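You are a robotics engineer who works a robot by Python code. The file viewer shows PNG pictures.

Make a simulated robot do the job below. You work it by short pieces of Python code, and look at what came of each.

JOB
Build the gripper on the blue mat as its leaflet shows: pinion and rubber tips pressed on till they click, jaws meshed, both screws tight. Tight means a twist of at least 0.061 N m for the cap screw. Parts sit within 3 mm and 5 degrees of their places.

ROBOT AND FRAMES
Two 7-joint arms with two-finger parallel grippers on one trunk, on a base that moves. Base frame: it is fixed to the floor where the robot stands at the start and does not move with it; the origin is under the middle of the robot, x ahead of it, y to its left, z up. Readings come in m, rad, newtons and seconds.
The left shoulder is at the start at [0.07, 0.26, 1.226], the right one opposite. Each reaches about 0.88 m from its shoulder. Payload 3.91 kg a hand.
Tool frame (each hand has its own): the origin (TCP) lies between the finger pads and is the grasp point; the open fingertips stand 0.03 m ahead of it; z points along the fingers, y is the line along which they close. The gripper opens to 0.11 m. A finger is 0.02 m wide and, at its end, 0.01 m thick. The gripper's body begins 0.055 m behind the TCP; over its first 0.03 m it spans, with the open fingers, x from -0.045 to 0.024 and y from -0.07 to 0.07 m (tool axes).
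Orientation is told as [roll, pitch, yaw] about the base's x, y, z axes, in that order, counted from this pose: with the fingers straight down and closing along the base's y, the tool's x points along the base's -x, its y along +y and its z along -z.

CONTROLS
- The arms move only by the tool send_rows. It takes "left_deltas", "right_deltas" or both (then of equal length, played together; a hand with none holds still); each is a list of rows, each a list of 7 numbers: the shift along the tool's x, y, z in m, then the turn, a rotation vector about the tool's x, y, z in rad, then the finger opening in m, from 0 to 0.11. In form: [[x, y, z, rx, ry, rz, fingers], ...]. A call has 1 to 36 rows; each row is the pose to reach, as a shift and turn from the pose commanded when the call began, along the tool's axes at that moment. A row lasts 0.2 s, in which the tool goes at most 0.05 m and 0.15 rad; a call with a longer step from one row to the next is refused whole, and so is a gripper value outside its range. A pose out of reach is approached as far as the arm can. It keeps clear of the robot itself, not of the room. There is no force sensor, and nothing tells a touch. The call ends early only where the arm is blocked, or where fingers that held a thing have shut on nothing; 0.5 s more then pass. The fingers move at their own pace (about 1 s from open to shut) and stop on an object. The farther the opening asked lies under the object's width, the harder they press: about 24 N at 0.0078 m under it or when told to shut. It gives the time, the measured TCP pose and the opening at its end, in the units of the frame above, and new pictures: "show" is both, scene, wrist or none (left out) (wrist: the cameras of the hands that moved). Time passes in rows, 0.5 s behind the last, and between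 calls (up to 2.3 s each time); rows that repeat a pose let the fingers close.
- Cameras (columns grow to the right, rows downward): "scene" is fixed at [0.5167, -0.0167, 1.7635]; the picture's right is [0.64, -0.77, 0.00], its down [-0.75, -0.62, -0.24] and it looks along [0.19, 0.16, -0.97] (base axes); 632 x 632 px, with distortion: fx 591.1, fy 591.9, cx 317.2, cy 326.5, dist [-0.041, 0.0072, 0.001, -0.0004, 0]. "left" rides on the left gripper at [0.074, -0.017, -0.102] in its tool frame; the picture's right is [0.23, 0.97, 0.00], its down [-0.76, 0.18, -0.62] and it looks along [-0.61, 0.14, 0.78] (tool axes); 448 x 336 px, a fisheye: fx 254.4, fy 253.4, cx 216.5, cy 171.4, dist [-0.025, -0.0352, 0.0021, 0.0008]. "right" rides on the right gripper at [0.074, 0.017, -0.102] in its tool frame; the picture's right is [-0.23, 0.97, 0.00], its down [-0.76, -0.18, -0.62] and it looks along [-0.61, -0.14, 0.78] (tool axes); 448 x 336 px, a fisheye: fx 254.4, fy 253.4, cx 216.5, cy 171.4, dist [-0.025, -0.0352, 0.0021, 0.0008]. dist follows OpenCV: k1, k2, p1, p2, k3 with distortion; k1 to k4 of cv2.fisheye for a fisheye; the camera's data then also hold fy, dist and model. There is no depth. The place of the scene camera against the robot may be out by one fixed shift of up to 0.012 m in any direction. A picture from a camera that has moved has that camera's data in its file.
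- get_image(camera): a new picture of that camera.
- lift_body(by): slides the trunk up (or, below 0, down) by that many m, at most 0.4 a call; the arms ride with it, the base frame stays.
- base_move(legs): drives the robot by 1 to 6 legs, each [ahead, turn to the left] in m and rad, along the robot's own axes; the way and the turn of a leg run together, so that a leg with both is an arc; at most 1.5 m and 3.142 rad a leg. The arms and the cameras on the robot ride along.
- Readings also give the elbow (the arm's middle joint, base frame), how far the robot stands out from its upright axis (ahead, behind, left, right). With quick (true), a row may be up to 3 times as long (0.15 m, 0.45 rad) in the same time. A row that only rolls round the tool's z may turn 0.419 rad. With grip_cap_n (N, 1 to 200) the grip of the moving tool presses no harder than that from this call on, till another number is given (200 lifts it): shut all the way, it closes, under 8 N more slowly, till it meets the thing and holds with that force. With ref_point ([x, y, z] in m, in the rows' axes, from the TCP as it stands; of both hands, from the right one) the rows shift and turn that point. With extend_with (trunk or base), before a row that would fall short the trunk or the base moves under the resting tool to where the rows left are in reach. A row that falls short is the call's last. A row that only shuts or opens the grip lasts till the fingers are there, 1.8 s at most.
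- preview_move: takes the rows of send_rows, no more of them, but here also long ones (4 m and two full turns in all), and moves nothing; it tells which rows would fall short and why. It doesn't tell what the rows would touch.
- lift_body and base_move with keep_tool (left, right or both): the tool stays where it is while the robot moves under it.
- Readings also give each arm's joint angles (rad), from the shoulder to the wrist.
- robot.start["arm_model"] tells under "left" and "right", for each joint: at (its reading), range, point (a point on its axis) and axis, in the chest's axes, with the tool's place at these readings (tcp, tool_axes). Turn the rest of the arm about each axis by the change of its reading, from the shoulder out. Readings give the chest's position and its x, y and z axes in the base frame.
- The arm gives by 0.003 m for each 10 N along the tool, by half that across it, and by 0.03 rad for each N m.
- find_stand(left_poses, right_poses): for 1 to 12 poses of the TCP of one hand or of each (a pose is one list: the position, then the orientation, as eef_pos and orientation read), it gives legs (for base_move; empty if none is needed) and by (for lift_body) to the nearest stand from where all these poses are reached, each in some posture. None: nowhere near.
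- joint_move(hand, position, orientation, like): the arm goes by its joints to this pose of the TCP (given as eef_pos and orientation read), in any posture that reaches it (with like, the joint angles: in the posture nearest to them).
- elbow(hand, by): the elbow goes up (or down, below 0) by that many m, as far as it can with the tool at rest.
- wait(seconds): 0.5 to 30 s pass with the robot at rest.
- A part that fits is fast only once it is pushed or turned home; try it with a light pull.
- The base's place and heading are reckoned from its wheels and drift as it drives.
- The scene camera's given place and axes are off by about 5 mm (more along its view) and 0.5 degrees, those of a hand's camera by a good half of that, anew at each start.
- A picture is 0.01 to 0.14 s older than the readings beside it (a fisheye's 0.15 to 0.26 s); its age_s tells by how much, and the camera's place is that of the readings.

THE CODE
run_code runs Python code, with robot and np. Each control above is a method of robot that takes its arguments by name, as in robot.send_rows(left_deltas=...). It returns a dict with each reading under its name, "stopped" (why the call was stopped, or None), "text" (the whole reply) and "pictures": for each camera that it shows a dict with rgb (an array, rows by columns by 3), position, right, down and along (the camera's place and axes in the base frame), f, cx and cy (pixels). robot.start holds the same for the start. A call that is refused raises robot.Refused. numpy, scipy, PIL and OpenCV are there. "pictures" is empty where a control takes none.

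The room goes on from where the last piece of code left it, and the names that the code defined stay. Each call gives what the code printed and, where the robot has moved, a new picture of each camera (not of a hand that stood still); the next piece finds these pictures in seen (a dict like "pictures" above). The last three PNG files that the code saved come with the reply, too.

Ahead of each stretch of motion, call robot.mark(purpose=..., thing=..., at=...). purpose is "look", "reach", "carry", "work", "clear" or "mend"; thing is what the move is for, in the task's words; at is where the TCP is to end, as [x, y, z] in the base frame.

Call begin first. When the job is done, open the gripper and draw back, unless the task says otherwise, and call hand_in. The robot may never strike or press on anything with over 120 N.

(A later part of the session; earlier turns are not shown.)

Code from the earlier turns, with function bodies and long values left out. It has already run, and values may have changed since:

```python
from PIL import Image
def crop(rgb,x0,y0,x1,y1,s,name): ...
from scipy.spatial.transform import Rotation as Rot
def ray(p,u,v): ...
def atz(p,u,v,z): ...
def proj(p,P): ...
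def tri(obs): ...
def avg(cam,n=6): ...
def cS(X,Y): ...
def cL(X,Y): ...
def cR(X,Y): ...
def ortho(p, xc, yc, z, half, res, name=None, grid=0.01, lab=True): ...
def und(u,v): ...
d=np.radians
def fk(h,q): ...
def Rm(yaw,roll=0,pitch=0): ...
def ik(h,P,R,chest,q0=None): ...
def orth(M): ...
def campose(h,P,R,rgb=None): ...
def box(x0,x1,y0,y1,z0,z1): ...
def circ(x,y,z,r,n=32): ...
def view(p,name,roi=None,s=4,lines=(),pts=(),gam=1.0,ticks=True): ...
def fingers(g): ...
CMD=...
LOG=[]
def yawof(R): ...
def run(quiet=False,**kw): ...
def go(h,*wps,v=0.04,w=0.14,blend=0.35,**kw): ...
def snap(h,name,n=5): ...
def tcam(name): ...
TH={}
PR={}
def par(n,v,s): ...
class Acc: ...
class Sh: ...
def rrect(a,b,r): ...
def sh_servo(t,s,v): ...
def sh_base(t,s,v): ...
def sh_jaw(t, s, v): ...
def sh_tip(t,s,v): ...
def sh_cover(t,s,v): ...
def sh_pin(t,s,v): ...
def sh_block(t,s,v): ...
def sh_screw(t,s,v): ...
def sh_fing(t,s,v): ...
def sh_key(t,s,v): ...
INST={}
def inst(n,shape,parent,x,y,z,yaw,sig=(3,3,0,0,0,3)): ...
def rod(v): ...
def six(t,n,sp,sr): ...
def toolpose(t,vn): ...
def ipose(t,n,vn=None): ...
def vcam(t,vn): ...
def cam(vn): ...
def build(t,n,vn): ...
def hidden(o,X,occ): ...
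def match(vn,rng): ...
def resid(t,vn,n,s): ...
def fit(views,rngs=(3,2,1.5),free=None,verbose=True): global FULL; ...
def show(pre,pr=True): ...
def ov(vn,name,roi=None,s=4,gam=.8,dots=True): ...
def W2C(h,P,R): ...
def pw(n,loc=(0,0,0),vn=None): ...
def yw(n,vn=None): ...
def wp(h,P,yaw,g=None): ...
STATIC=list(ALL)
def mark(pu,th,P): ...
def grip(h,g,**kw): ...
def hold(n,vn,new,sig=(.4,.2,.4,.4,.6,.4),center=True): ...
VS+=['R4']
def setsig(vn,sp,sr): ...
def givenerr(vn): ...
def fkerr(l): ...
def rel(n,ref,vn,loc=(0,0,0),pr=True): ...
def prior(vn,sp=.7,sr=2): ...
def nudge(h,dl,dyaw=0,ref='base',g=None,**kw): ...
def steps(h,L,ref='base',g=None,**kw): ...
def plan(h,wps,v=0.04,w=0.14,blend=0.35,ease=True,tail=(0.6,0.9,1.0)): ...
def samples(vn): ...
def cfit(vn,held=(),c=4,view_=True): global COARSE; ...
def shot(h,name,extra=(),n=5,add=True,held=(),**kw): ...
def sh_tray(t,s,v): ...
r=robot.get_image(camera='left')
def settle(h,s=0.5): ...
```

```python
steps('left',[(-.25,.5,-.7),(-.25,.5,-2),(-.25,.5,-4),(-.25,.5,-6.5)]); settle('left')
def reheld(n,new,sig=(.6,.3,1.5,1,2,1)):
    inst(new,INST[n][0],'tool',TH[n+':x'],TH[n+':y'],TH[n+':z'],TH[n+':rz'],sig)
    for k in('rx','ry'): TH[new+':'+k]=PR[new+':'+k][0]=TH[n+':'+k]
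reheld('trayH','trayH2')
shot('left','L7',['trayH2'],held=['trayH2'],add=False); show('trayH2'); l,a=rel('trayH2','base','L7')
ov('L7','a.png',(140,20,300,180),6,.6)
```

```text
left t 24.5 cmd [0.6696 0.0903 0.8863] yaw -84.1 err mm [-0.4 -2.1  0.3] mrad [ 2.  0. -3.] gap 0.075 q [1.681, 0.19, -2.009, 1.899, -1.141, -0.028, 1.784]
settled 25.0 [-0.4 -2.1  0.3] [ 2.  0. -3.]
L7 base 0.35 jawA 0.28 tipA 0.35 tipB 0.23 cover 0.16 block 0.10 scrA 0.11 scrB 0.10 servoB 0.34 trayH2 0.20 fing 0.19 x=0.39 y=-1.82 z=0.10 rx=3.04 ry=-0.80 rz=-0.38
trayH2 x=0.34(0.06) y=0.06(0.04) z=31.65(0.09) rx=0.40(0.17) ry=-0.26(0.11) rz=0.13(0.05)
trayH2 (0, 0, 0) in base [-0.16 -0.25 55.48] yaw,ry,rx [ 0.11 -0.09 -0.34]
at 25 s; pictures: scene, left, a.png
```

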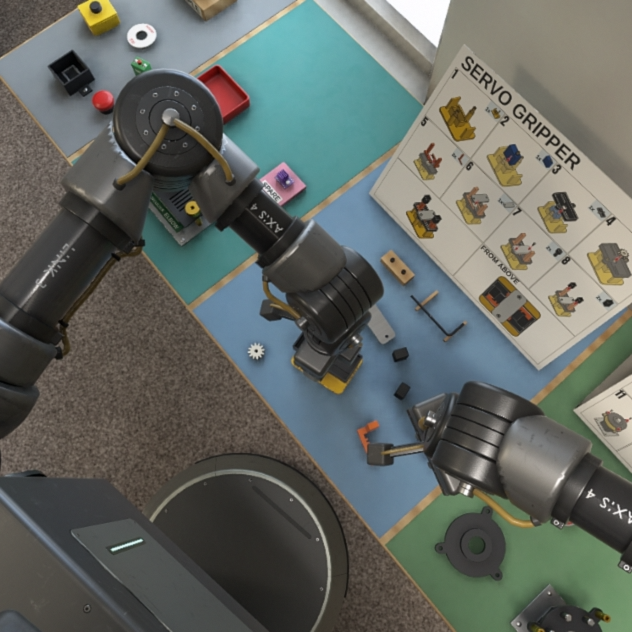

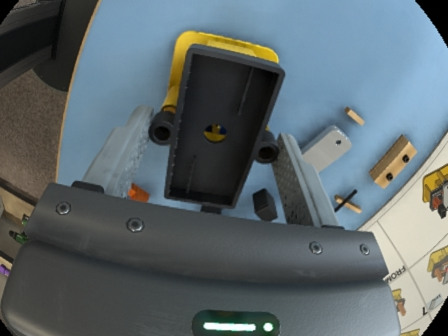

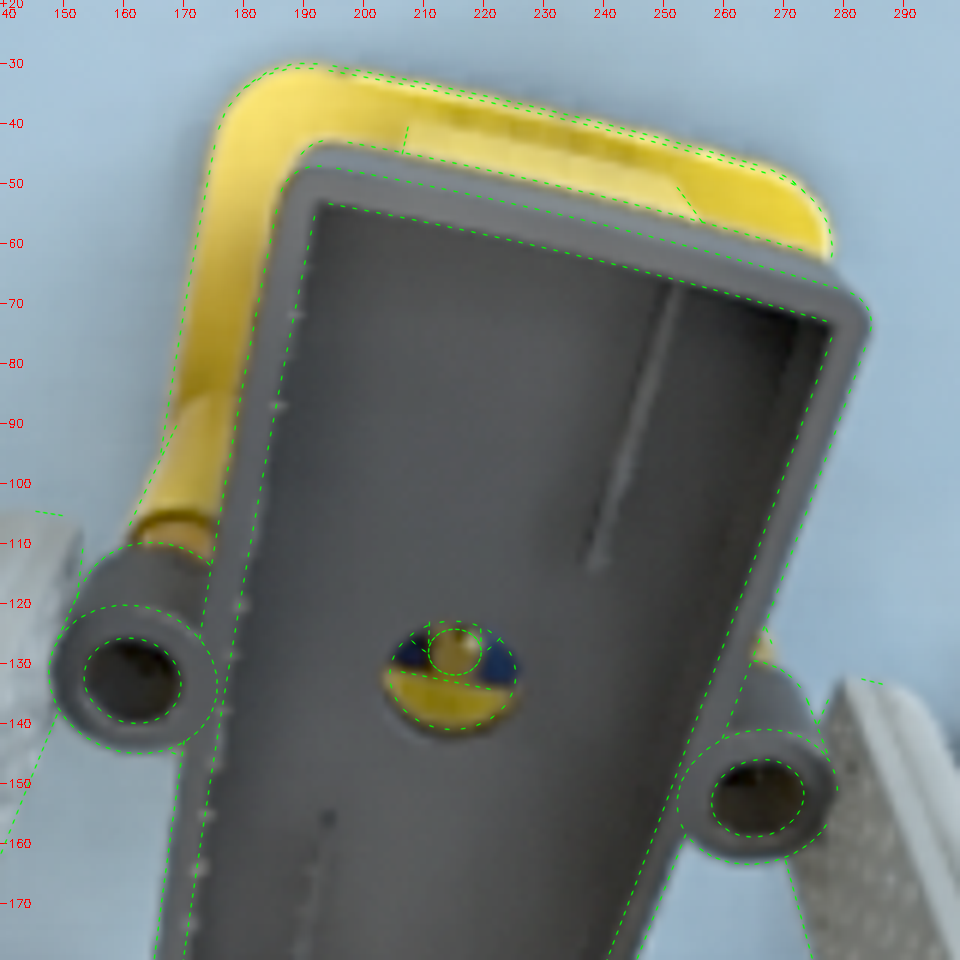

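```python
VS.append('L7')
steps('left',[(0,0.1,-3),(0.1,.2,-7),(0.1,.2,-11),(0.1,.2,-13),(0.1,.2,-14)]); settle('left')
reheld('trayH','trayH3')
shot('left','L8',['trayH3'],held=['trayH3']); show('trayH3'); l,a=rel('trayH3','base','L8')
ov('L8','a.png',(130,20,300,220),6,.6)
```

```text
left t 26.2 cmd [0.6698 0.0902 0.8723] yaw -84.1 err mm [ 0.1 -2.   1.9] mrad [ 1. -5. -5.] gap 0.075 q [1.653, 0.183, -2.023, 1.88, -1.133, -0.056, 1.772]
settled 26.7 [ 0.1 -2.1  1.9] [ 1. -5. -5.]
L8 base 0.43 jawA 0.25 tipB 0.20 cover 0.24 block 0.09 scrA 0.12 scrB 0.06 servoB 0.47 trayH3 0.21 fing 0.24 x=0.11 y=-2.14 z=0.94 rx=2.73 ry=-3.26 rz=-1.20
trayH3 x=0.35(0.06) y=0.06(0.04) z=31.63(0.10) rx=0.34(0.18) ry=-0.22(0.11) rz=0.15(0.05)
trayH3 (0, 0, 0) in base [ 0.23 -0.29 42.34] yaw,ry,rx [ 0.08 -0.08 -0.14]
at 27 s; pictures: scene, left, a.png
```

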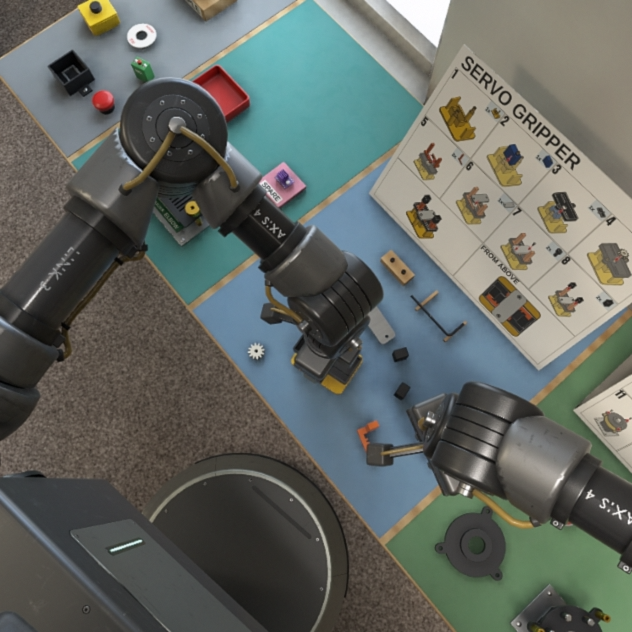

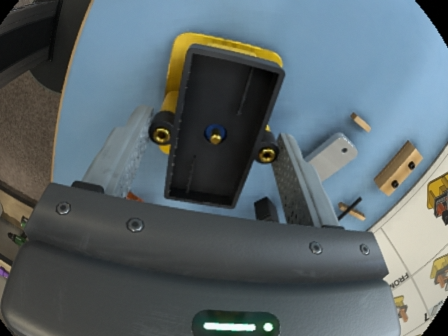

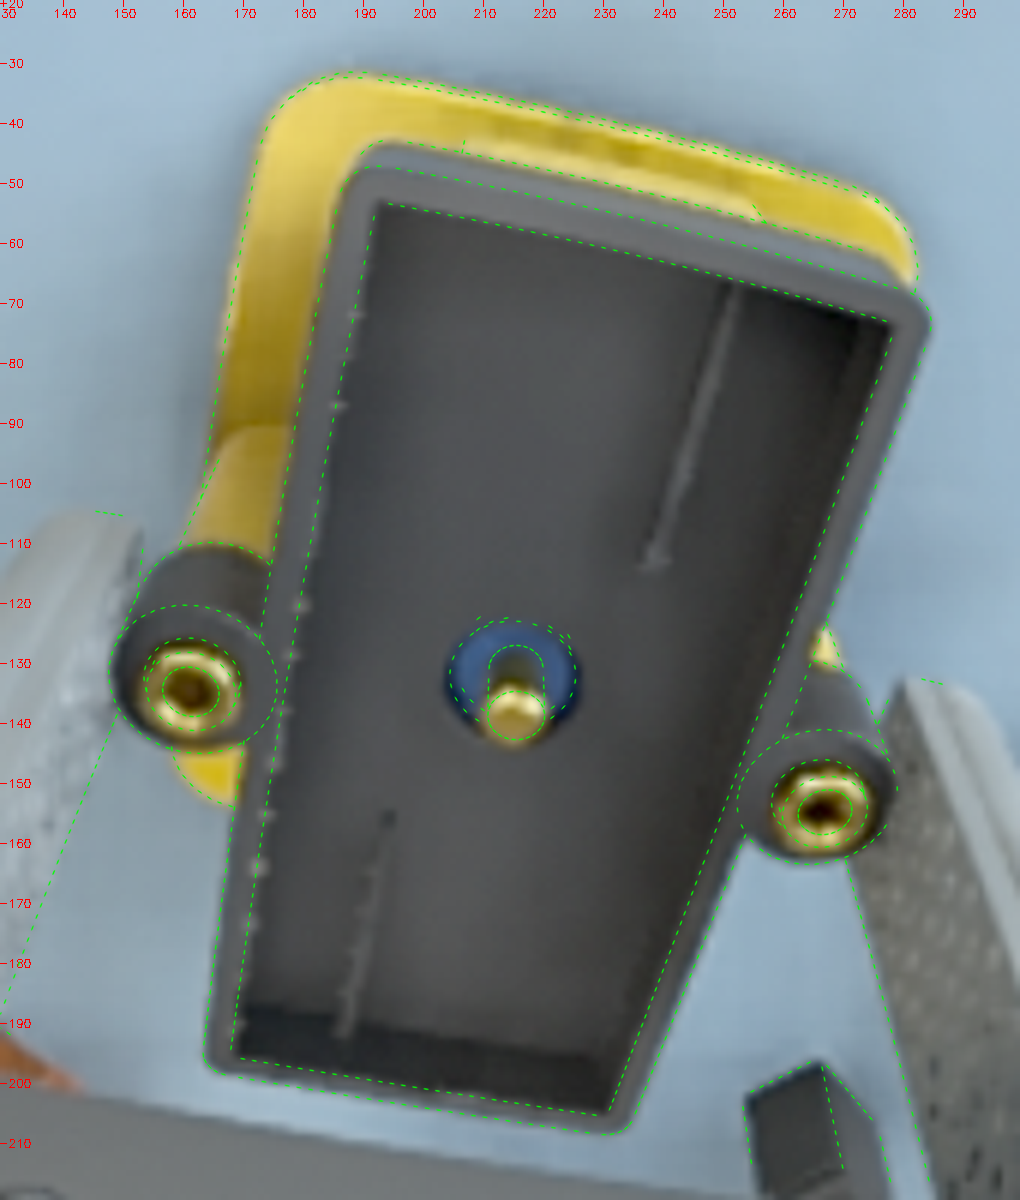

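```python
fit(VS,(1.5,1.2),verbose=False); show('pin');show('p');show('j');show('b');show('servoB');show('sv')
yp=yw('pin')+15; yp=yp-30*round((yp+150)/30); print(yp)
G=pw('pin',(0,0,32.3))
mark('clear','black guide tray',CMD['left'][0]*1e3+[0,0,40])
grip('left',0.086)
inst('trayB',sh_tray,'base',0,0,42.5,0,(.4,.4,.6,.3,.3,.5)); STATIC.append('trayB')
mark('reach','pinion',G)
go('left',(CMD['left'][0]+[0,0,.04],None,None),wp('left',G+[0,0,75],yp,0.044),wp('left',G+[0,0,14],yp,0.044)); settle('left')
shot('left','L9',held=['trayB']); fit(VS,(1.5,1.2),verbose=False)
for k in['vL9','pin','p','trayB']: show(k)
def intool(n,vn,loc=(0,0,0)):
    P,R=toolpose(Acc(),vn); l=R.T@(pw(n,loc,vn)-P); print(n,'in tool',l.round(2),'yaw diff %.2f'%(yw(n,vn)-np.degrees(yawof(R)[2]))); return l
intool('pin','L9')
ov('L9','a.png',(100,0,448,240),4,.8)
```

```text
pin x=606.54(0.36) y=188.91(0.34) z=0.00 rx=0.00 ry=0.00 rz=18.92(0.18)
p h=8.25(0.23) r0=9.47(0.09) r1=13.74(0.08) w0=1.63(0.10) w1=1.04(0.09) hr=2.92(0.07)
j a=4.89(0.03) b=7.69(0.05) h=57.58(0.26) rh=8.22(0.20) y0=-20.60(0.13) y1=-14.11(0.16) L=55.18(0.19) t0=14.17(0.11) p=6.29(0.03) y2=-10.48(0.17) w0=2.23(0.14) w1=0.85(0.14)
b t=5.31(0.17) a=50.10(0.10) b=38.14(0.08) r=10.13(0.18) pc=-10.02(0.11) pa=20.17(0.15) pb=10.37(0.09) pw=3.48(0.10) ph=25.53(0.29) H=42.57(0.17) w0=41.24(0.10) w1=45.83(0.10) wb=16.05(0.05) r1=6.40(0.06) r2=4.19(0.06) top=57.97(0.19) r3=2.59(0.08)
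servoB x=-10.31(0.21) y=-0.15(0.21) z=5.74(0.30) rx=0.03(0.26) ry=-0.19(0.26) rz=0.04(0.44)
sv a=19.72(0.08) b=9.89(0.04) h=35.57(0.21) x=9.88(0.13) bh=2.45(0.20) br=5.80(0.09) r=2.66(0.05) top=47.07(0.26)
-146.07982194269232
left t 27.5 cmd [0.6698 0.0902 0.8723] yaw -84.1 err mm [-0.7 -0.9  0.1] mrad [-3.  4. -4.] gap 0.0866 q [1.648, 0.188, -2.023, 1.876, -1.127, -0.052, 1.763]
left t 30.7 cmd [0.6065 0.1889 0.846 ] yaw -146.1 err mm [ 1.9 -1.8  0.2] mrad [-2. -2. -4.] gap 0.0447 q [1.618, 0.422, -2.145, 2.176, -1.075, -0.271, 0.696]
settled 31.2 [ 1.8 -1.8  0.3] [-2. -2. -4.]
L9 base 0.26 jawB 0.16 tipA 0.16 tipB 0.25 cover 0.14 pin 0.32 servoB 0.42 trayB 0.18 fing 0.33 x=1.75 y=-0.89 z=-1.31 rx=-1.60 ry=-2.36 rz=-6.73
vL9 x=1.79(0.31) y=-1.07(0.32) z=-1.02(0.34) rx=-1.91(1.10) ry=-2.30(1.30) rz=-6.18(0.90)
pin x=606.72(0.32) y=188.68(0.30) z=0.00 rx=0.00 ry=0.00 rz=18.87(0.16)
p h=8.60(0.20) r0=9.45(0.08) r1=13.73(0.07) w0=1.65(0.09) w1=1.02(0.08) hr=2.89(0.06)
trayB x=-0.22(0.25) y=-0.30(0.09) z=42.44(0.23) rx=0.02(0.18) ry=-0.09(0.14) rz=-0.10(0.12)
pin in tool [-0.91 -1.72 44.94] yaw diff 165.30
at 31 s; pictures: scene, left, a.png
```

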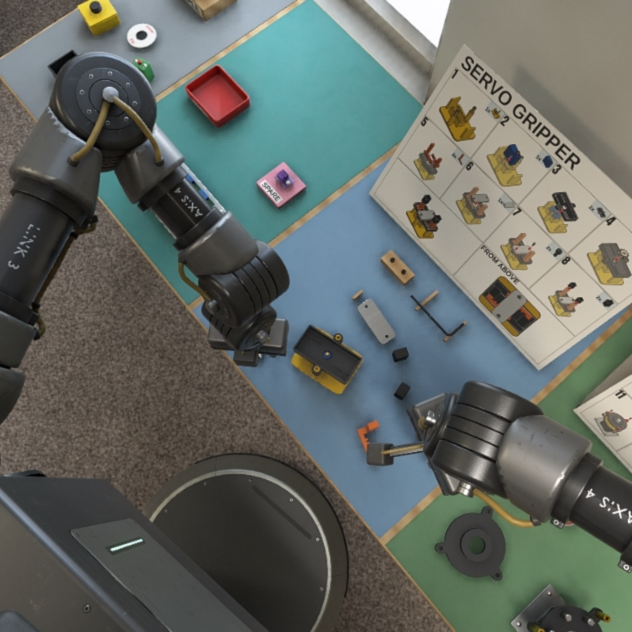

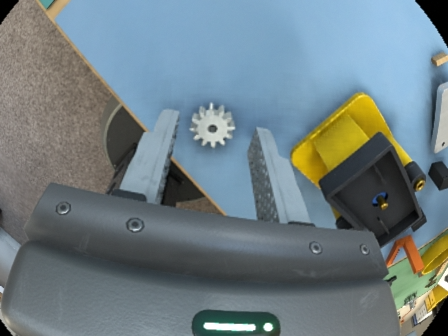

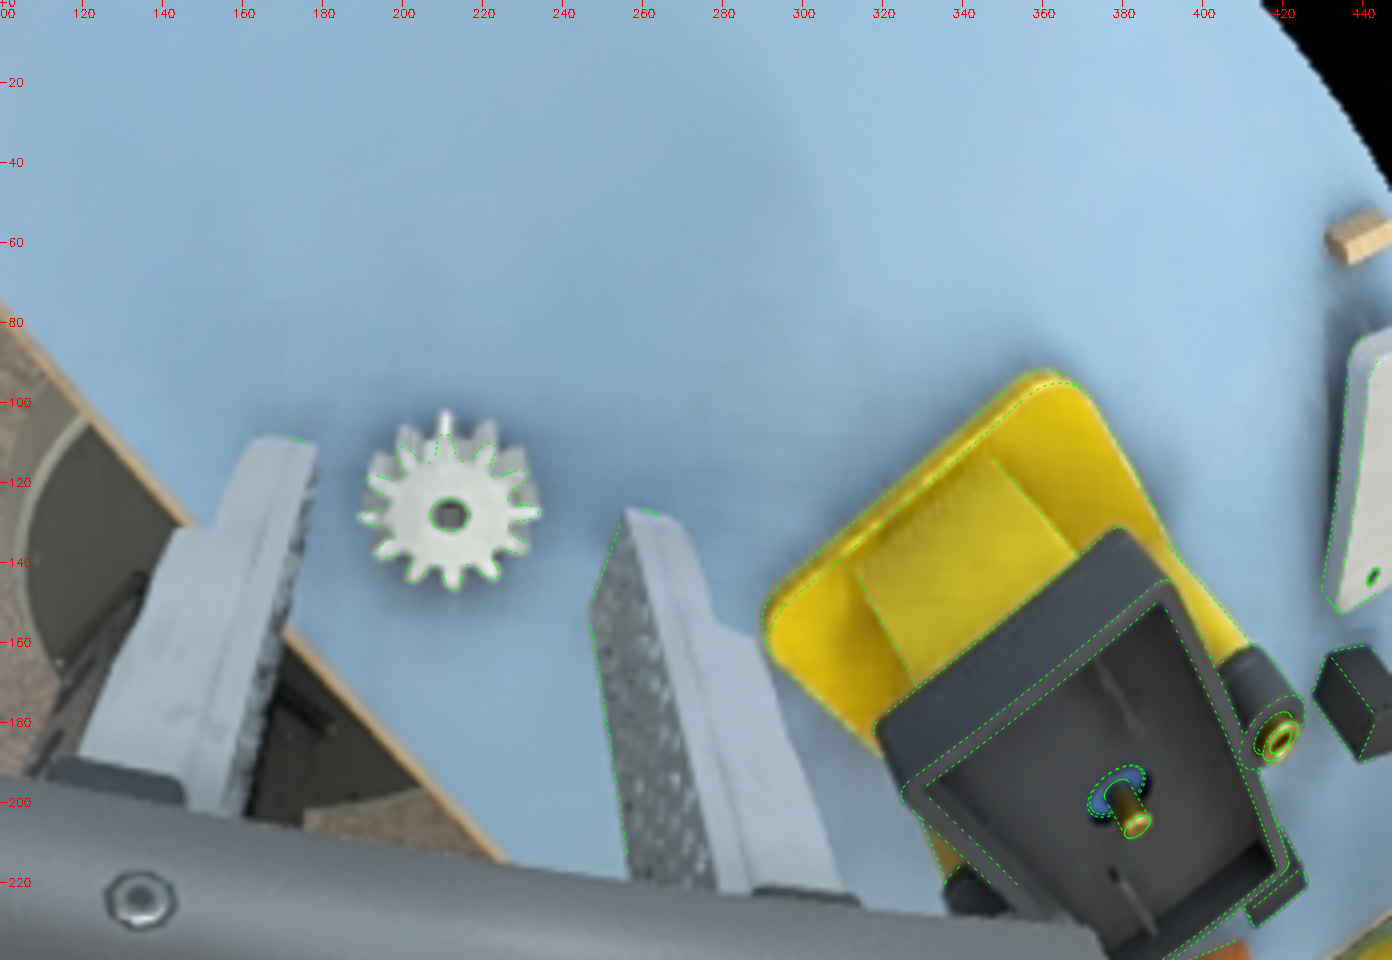

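```python
def tgo(h,l,g=None,dyaw=0,v=0.012,**kw): return go(h,(CMD[h][0]+CMD[h][1]@np.array(l,float)*1e-3,rod([0,0,d(dyaw)])@CMD[h][1],g),v=v,**kw)
def sh_pin(t,s,v):
    h=t('p.h',8,3); r0,r1=t('p.r0',9.5),t('p.r1',14); w0,w1=t('p.w0',1.7,.5),t('p.w1',.6,.5); rm,wm=12,t('p.wm',1.4,.3)
    P=np.array([[r*np.cos(A)-w*np.sin(A),r*np.sin(A)+w*np.cos(A),h] for A in np.arange(12)*np.pi/6 for r,w in((r0,-w0),(rm,-wm),(r1,-w1),(r1,w1),(rm,wm),(r0,w0))])
    s.line(P,True); s.line(P*[1,1,0],True); s.ring(0,0,t('p.hr',3),h); s.cyl(0,0,r0,0,h,edges='')
    for k in range(12): s.prism(P[6*k:6*k+6,:2],0,h,edges='')
INST['pin']=(sh_pin,'table')
tgo('left',(-.9,-1.7,12.8),0.038,.3)
grip('left',0.0)
inst('pinH',sh_pin,'tool',0,0,32.1,15,(1,.3,1,1,1.5,1.5)); STATIC.remove('pin')
T=pw('servoB',(10,0,47.1))+[0,0,32.1+8]; yT=yw('base')-90+15
mark('carry','pinion',T-[0,0,15])
go('left',(CMD['left'][0]+[0,0,.078],None,None),wp('left',T+[0,0,18],yT),wp('left',T,yT),v=0.035); settle('left')
shot('left','L10',['pinH'],held=['pinH']); fit(VS,(1.5,1.2),verbose=False)
for k in['vL10','Mleft','pinH','p','trayB','servoB']: show(k)
rel('pinH','base','L10'); rel('servoB','base','L10',(TH['sv.x'],0,TH['sv.top']))
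ov('L10','a.png',(110,40,330,210),6,.7)
```

```text
left t 32.3 cmd [0.6048 0.1898 0.8332] yaw -145.8 err mm [ 0.2 -1.1 -0.5] mrad [-2. -5.  1.] gap 0.0384 q [1.587, 0.421, -2.154, 2.159, -1.066, -0.298, 0.689]
left t 33.1 cmd [0.6048 0.1898 0.8332] yaw -145.8 err mm [ 0.4 -1.1 -0.8] mrad [-2. -5.  1.] gap 0.0259 q [1.587, 0.422, -2.154, 2.159, -1.066, -0.298, 0.688]
left t 35.4 cmd [0.6698 0.0892 0.8931] yaw -159.2 err mm [ 1.  -1.5 -0.8] mrad [-0. -2.  0.] gap 0.0259 q [1.726, 0.173, -2.059, 1.908, -1.086, -0.005, 0.497]
settled 35.9 [ 1.  -1.1 -0.6] [-0. -2.  1.]
L10 base 0.53 jawA 0.24 jawB 0.19 tipA 0.12 tipB 0.22 cover 0.20 servoB 0.56 trayB 0.19 pinH 0.24 fing 0.24 x=2.08 y=-1.64 z=-1.06 rx=-0.35 ry=2.86 rz=-1.24
vL10 x=1.80(0.29) y=-1.66(0.27) z=-1.16(0.29) rx=-0.51(1.07) ry=0.15(1.35) rz=-0.51(0.86)
Mleft x=-0.02(0.15) y=0.81(0.14) z=0.40(0.30) rx=-1.09(0.69) ry=-0.77(0.92) rz=0.51(0.99)
pinH x=0.44(0.37) y=-0.08(0.12) z=31.87(0.61) rx=0.20(0.66) ry=-0.77(0.75) rz=14.91(0.36)
p h=8.62(0.13) r0=9.47(0.06) r1=13.73(0.06) w0=1.42(0.07) w1=0.61(0.10) hr=2.88(0.06) wm=1.42(0.06)
trayB x=-0.08(0.10) y=-0.34(0.07) z=42.18(0.15) rx=0.36(0.13) ry=-0.05(0.10) rz=-0.04(0.08)
servoB x=-10.26(0.20) y=-0.18(0.20) z=5.90(0.26) rx=0.04(0.26) ry=-0.18(0.26) rz=0.04(0.44)
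pinH (0, 0, 0) in base [ 1.34  1.93 59.97] yaw,ry,rx [-60.13  -0.72  -0.38]
servoB (np.float64(9.829400474219947), 0, np.float64(47.09432132249638)) in base [-0.58 -0.21 53.02] yaw,ry,rx [ 0.04 -0.18  0.04]
at 36 s; pictures: scene, left, a.png
```

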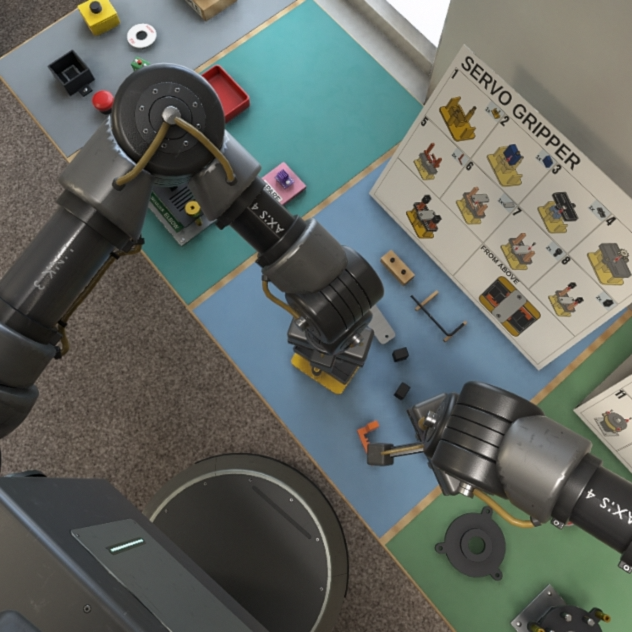

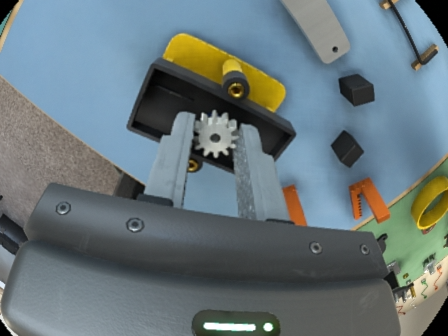

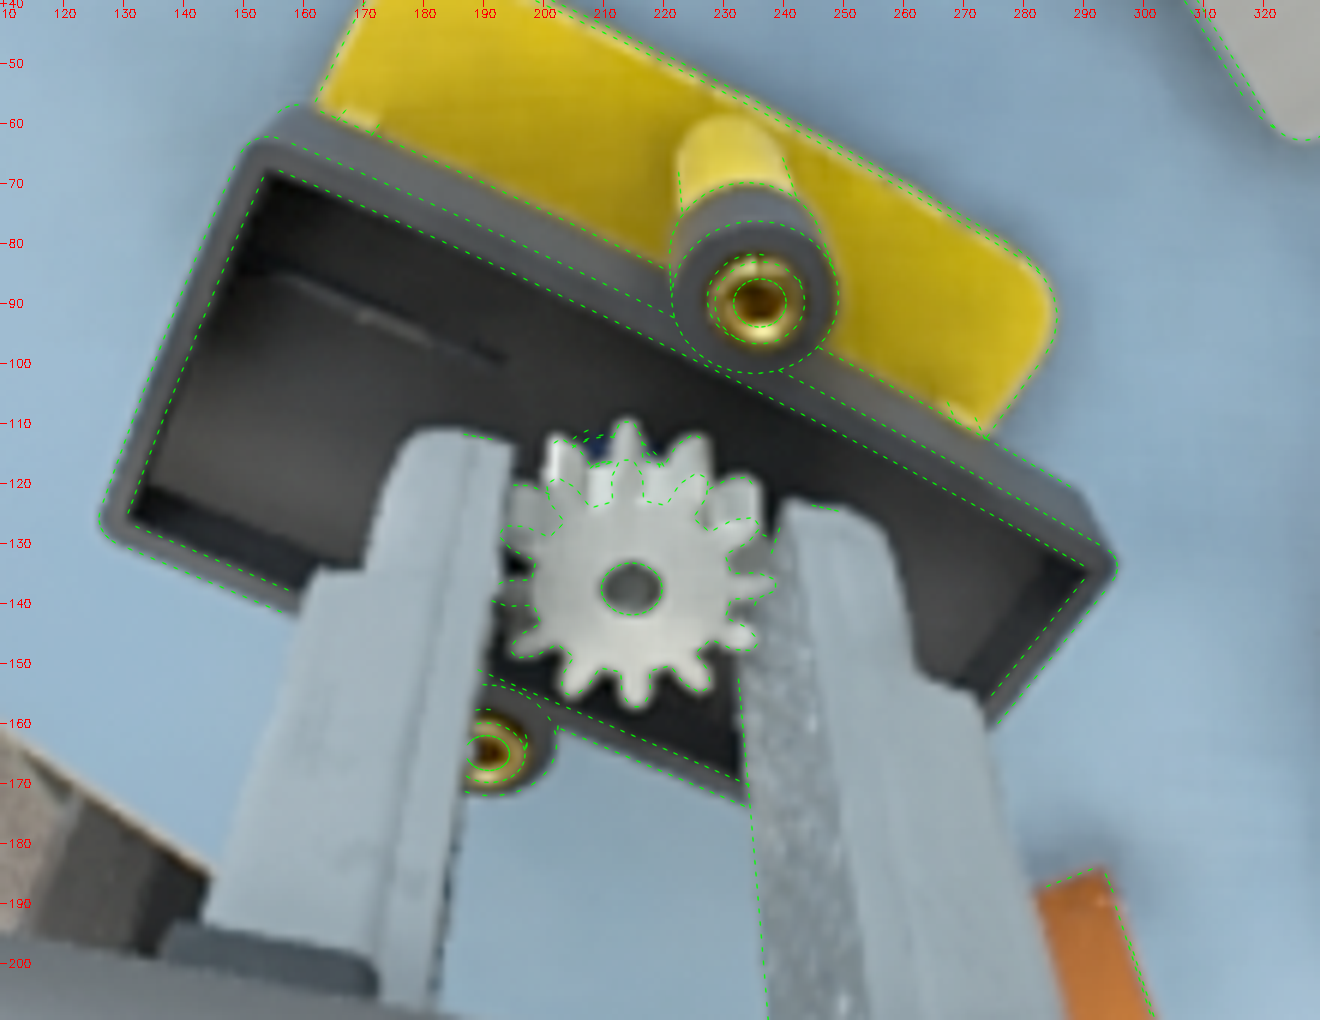

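```python
steps('left',[(-1.3,-1.5,-3),(-1.9,-2.0,-5.8)]); settle('left')
shot('left','L11',['pinH']); rel('pinH','base','L11')
```

```text
left t 36.7 cmd [0.6677 0.0909 0.8873] yaw -159.2 err mm [ 0.5  0.1 -1.1] mrad [-0. -2.  1.] gap 0.0259 q [1.714, 0.178, -2.065, 1.916, -1.084, -0.023, 0.499]
settled 37.2 [ 0.4  0.1 -1.1] [-0. -2.  1.]
L11 base 0.50 jawA 0.27 jawB 0.17 tipA 0.10 tipB 0.26 cover 0.12 servoB 0.58 trayB 0.17 pinH 0.21 fing 0.22 x=0.75 y=-0.91 z=-1.30 rx=-0.69 ry=0.07 rz=-0.24
pinH (0, 0, 0) in base [-1.4  -1.04 54.03] yaw,ry,rx [-60.11  -0.72  -0.37]
at 37 s; pictures: scene, left
```

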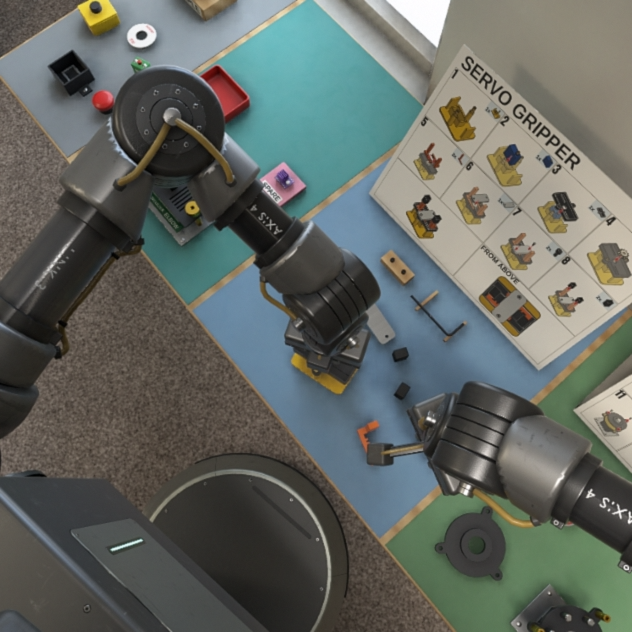

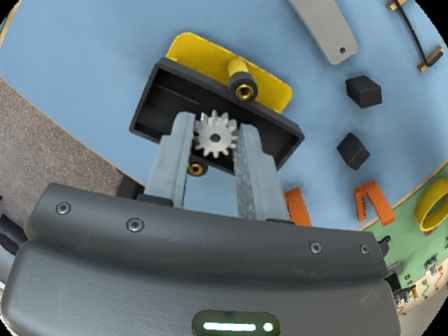

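```python
steps('left',[(.75,.75,-.3)]); settle('left')
shot('left','L12',['pinH'],add=False); l,a=rel('pinH','base','L12')
e=np.array([-.5,-.2])-l[:2]
if np.linalg.norm(e)<.6:
    mark('work','pinion',CMD['left'][0]*1e3-[0,0,9])
    steps('left',[(*(.8*e),-1),(*(.8*e),-2.5),(*(.8*e),-4)]); settle('left')
    reheld('pinH','pinH2',(.3,.2,.6,1,2,1))
    shot('left','L13',['pinH2'],held=['pinH2'],add=False); show('pinH2'); rel('pinH2','base','L13')
    ov('L13','a.png',(110,40,330,210),6,.7)
```

```text
left t 37.5 cmd [0.6685 0.0903 0.887 ] yaw -159.2 err mm [-0.6 -0.8  0.2] mrad [-0. -2.  0.] gap 0.0259 q [1.712, 0.176, -2.065, 1.911, -1.084, -0.021, 0.497]
settled 38.0 [-0.6 -0.9  0.2] [-0. -2.  1.]
L12 base 0.49 jawA 0.20 jawB 0.17 tipA 0.18 tipB 0.24 cover 0.11 servoB 0.46 trayB 0.17 pinH 0.19 fing 0.20 x=0.84 y=-1.00 z=-1.11 rx=-0.18 ry=0.92 rz=-0.83
pinH (0, 0, 0) in base [-0.57 -0.24 53.92] yaw,ry,rx [-60.14  -0.75  -0.42]
left t 38.9 cmd [0.6685 0.0902 0.883 ] yaw -159.2 err mm [ 0.5 -1.1  2.2] mrad [ 0. -4.  5.] gap 0.0259 q [1.709, 0.171, -2.066, 1.904, -1.084, -0.023, 0.494]
settled 39.4 [ 1.1 -2.  -1.1] [-1. -1.  1.]
L13 base 0.49 jawA 0.19 jawB 0.18 tipA 0.15 tipB 0.23 cover 0.11 servoB 0.34 trayB 0.17 pinH2 0.18 fing 0.20 x=1.14 y=-1.89 z=1.01 rx=0.80 ry=-1.14 rz=0.22
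pinH2 x=0.48(0.21) y=-0.10(0.10) z=31.75(0.34) rx=0.18(0.61) ry=-1.10(0.69) rz=14.87(0.32)
pinH2 (0, 0, 0) in base [ 0.35  0.1  52.16] yaw,ry,rx [-60.12  -0.93  -0.45]
at 39 s; pictures: scene, left, a.png
```

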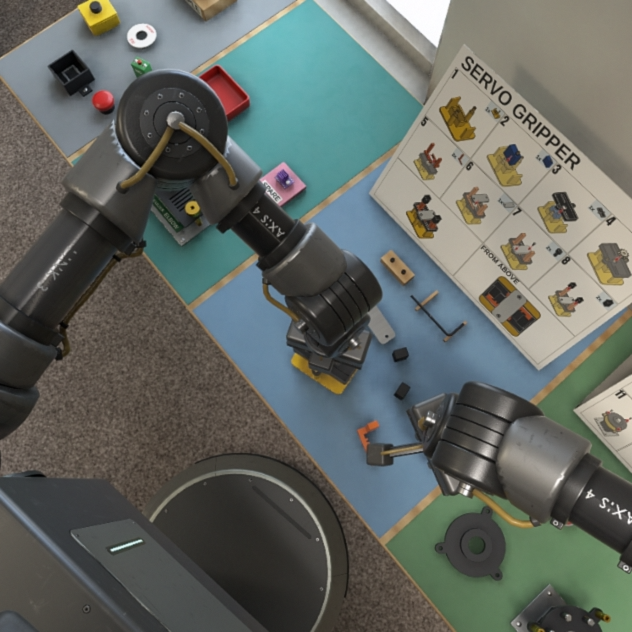

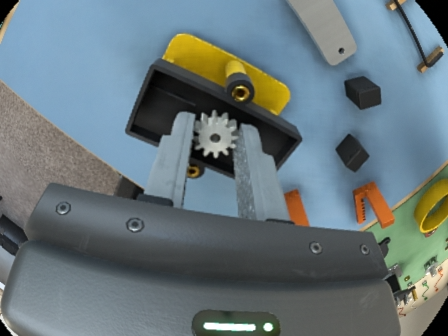

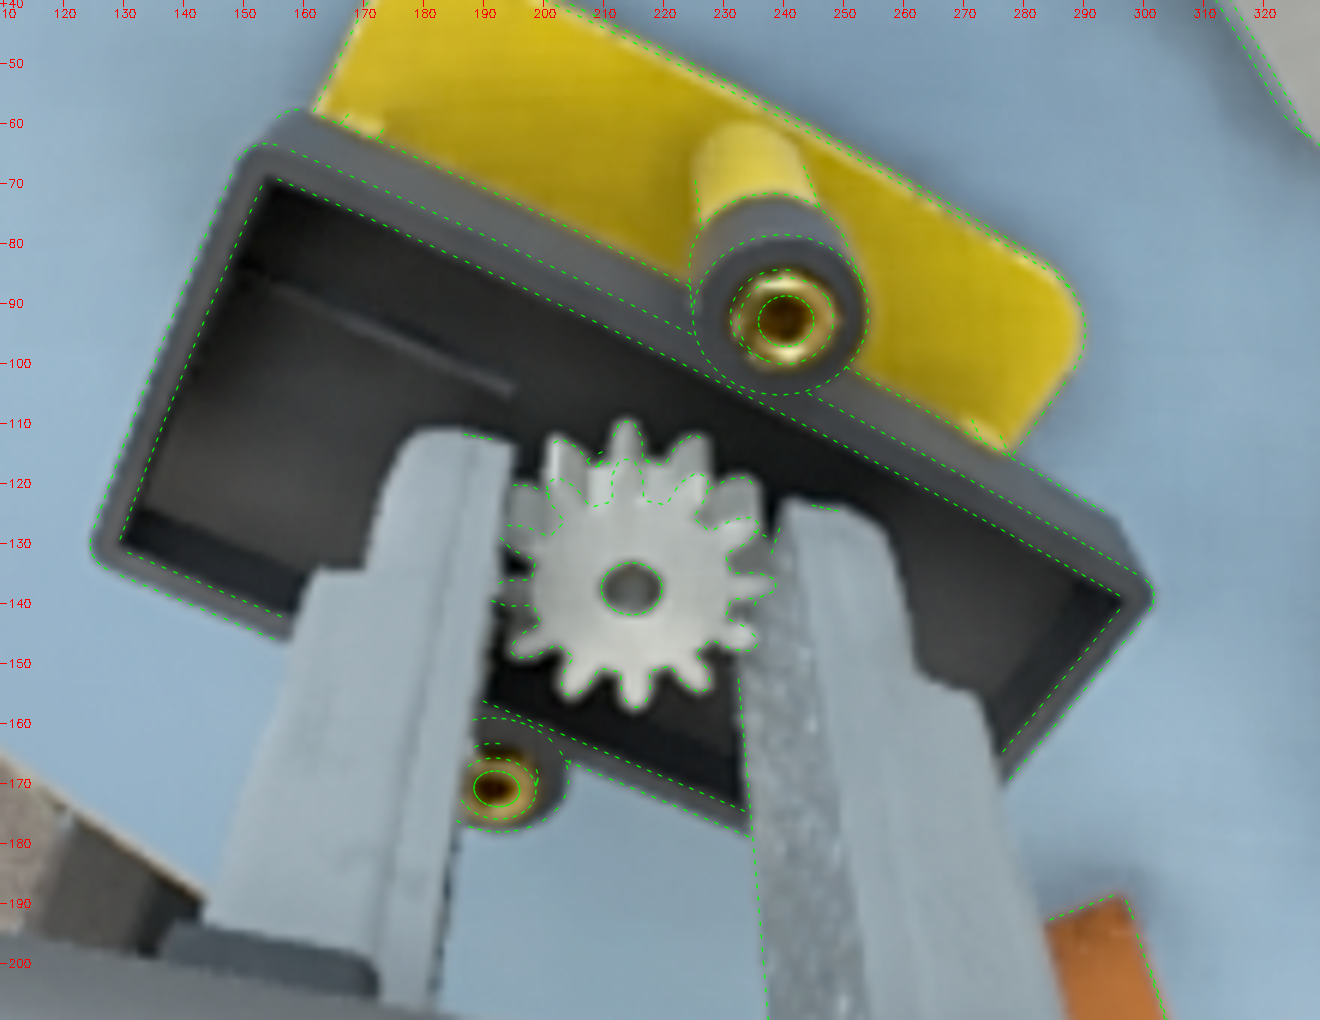

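```python
steps('left',[(-.2,0,-1.5),(-.3,0,-3)]); settle('left')
shot('left','L14',['pinH2'],held=['pinH2'],add=False); show('pinH2'); rel('pinH2','base','L14')
ov('L14','a.png',(110,40,330,210),6,.7)
```

```text
left t 40.1 cmd [0.6685 0.0905 0.88  ] yaw -159.2 err mm [ 0.5 -1.9 -0.3] mrad [-1. -1.  1.] gap 0.0259 q [1.698, 0.173, -2.07, 1.902, -1.079, -0.031, 0.492]
settled 40.6 [ 0.4 -2.2 -0.3] [-1. -1.  1.]
L14 base 0.48 jawA 0.18 jawB 0.17 tipA 0.13 tipB 0.27 cover 0.10 trayB 0.17 pinH2 0.17 fing 0.24 x=0.44 y=-2.25 z=-0.52 rx=-0.32 ry=-0.28 rz=-0.03
pinH2 x=0.48(0.21) y=-0.09(0.10) z=31.78(0.34) rx=0.17(0.60) ry=-0.66(0.62) rz=14.95(0.31)
pinH2 (0, 0, 0) in base [ 0.37 -0.66 47.59] yaw,ry,rx [-60.05  -0.59  -0.31]
at 41 s; pictures: scene, a.png
```

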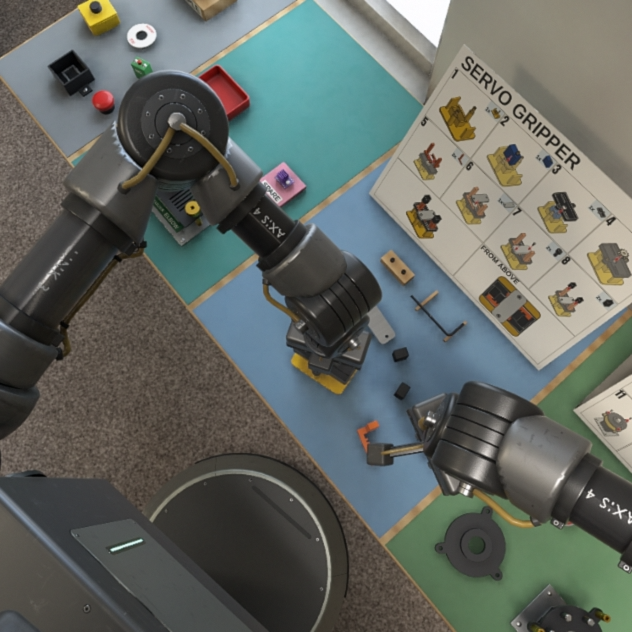

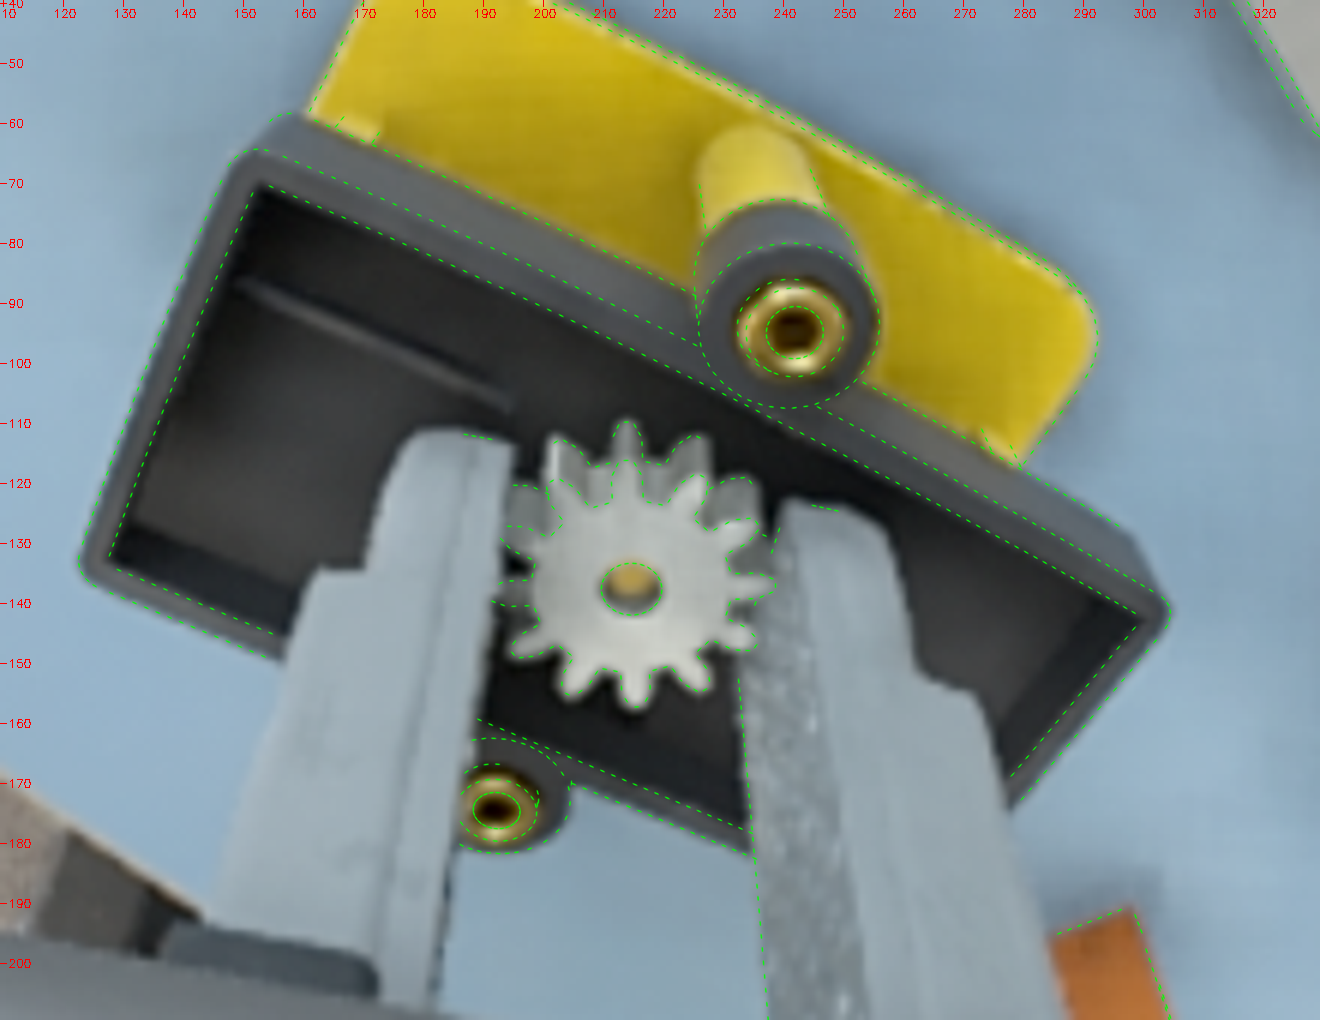

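```python
steps('left',[(-.2,.2,-2),(-.3,.3,-4),(-.3,.3,-6),(-.3,.3,-8)]); settle('left')
shot('left','L15',['pinH2'],held=['pinH2'],add=False); show('pinH2'); rel('pinH2','base','L15')
ov('L15','a.png',(110,40,330,210),6,.7)
```

```text
left t 41.6 cmd [0.6687 0.0908 0.872 ] yaw -159.2 err mm [-1.  -3.   6.6] mrad [-0. -5.  3.] gap 0.0259 q [1.693, 0.169, -2.07, 1.895, -1.08, -0.035, 0.489]
settled 42.1 [-0.9 -3.   6.3] [ 1. -7.  4.]
L15 base 0.48 jawA 0.20 jawB 0.17 tipA 0.14 tipB 0.25 cover 0.11 trayB 0.18 pinH2 0.22 fing 0.23 x=0.16 y=-2.71 z=6.05 rx=0.54 ry=-4.09 rz=0.72
pinH2 x=0.42(0.21) y=-0.10(0.10) z=31.62(0.34) rx=0.28(0.61) ry=-1.02(0.65) rz=14.98(0.31)
pinH2 (0, 0, 0) in base [ 0.5  -0.62 46.34] yaw,ry,rx [-59.98  -0.7   -0.42]
at 42 s; pictures: scene, a.png
```

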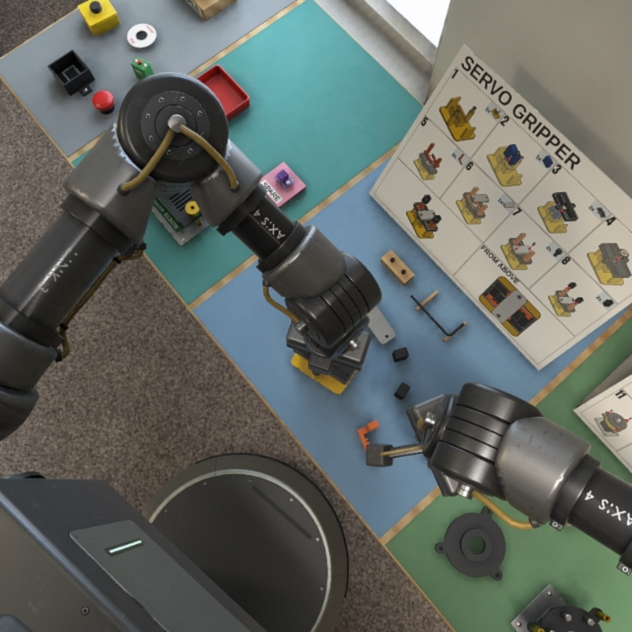

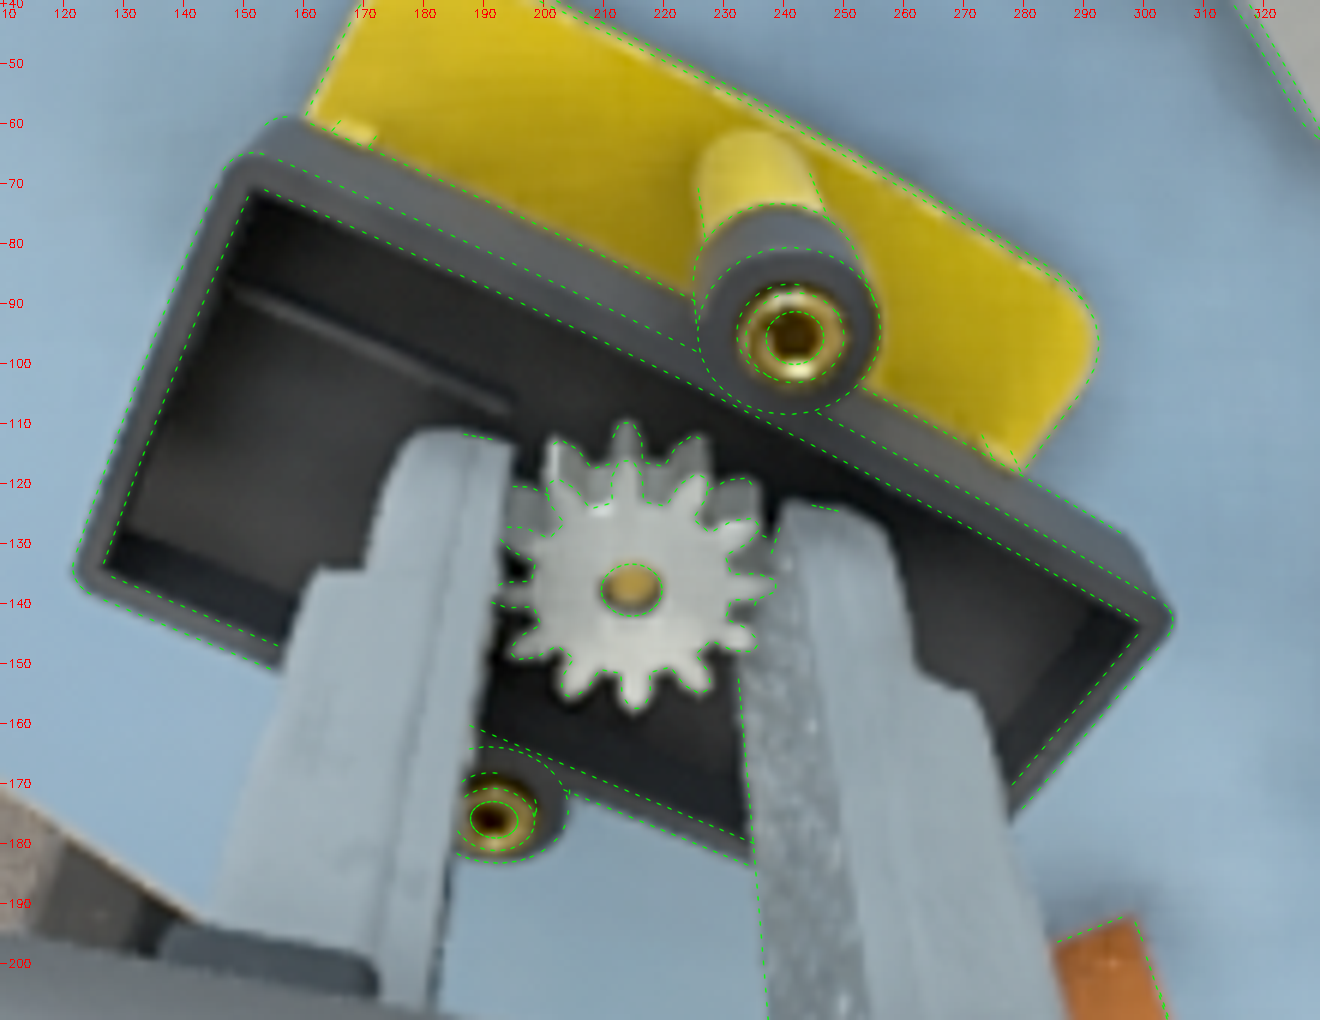

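```python
steps('left',[(0,0,4),(.2,-.1,7),(.3,-.1,8.5),(.3,-.1,10)]); settle('left')
inst('trayT',sh_tray,'base',0,-.3,43,0,(.4,.4,3,1,1,.5))
STATIC.remove('trayB')
shot('left','L16',['pinH2','trayT'],held=['pinH2','trayT'],add=False); show('pinH2'); show('trayT'); rel('pinH2','base','L16')
STATIC.append('trayB')
Image.fromarray(np.hstack([ov(vn,None,(115,60,265,200),6,.6,False) for vn in('L15','L16')])).save('a.png')
```

```text
left t 43.2 cmd [0.6687 0.0905 0.882 ] yaw -159.2 err mm [ 0.5 -1.9 -1. ] mrad [-2. -2.  2.] gap 0.0259 q [1.698, 0.173, -2.066, 1.899, -1.082, -0.03, 0.489]
settled 43.7 [ 0.6 -1.9 -1. ] [-2. -2.  3.]
L16 base 0.43 jawA 0.18 jawB 0.17 tipA 0.14 tipB 0.26 cover 0.10 pinH2 0.21 trayT 0.18 fing 0.23 x=0.90 y=-2.09 z=-2.05 rx=-0.45 ry=-1.88 rz=0.49
pinH2 x=0.39(0.21) y=-0.09(0.10) z=31.62(0.34) rx=0.25(0.62) ry=-0.98(0.65) rz=15.05(0.33)
trayT x=-0.03(0.08) y=-0.12(0.09) z=43.53(0.19) rx=0.49(0.16) ry=0.13(0.16) rz=0.04(0.08)
pinH2 (0, 0, 0) in base [ 0.29 -0.02 48.23] yaw,ry,rx [-59.93  -0.8   -0.41]
at 44 s; pictures: scene, a.png
```

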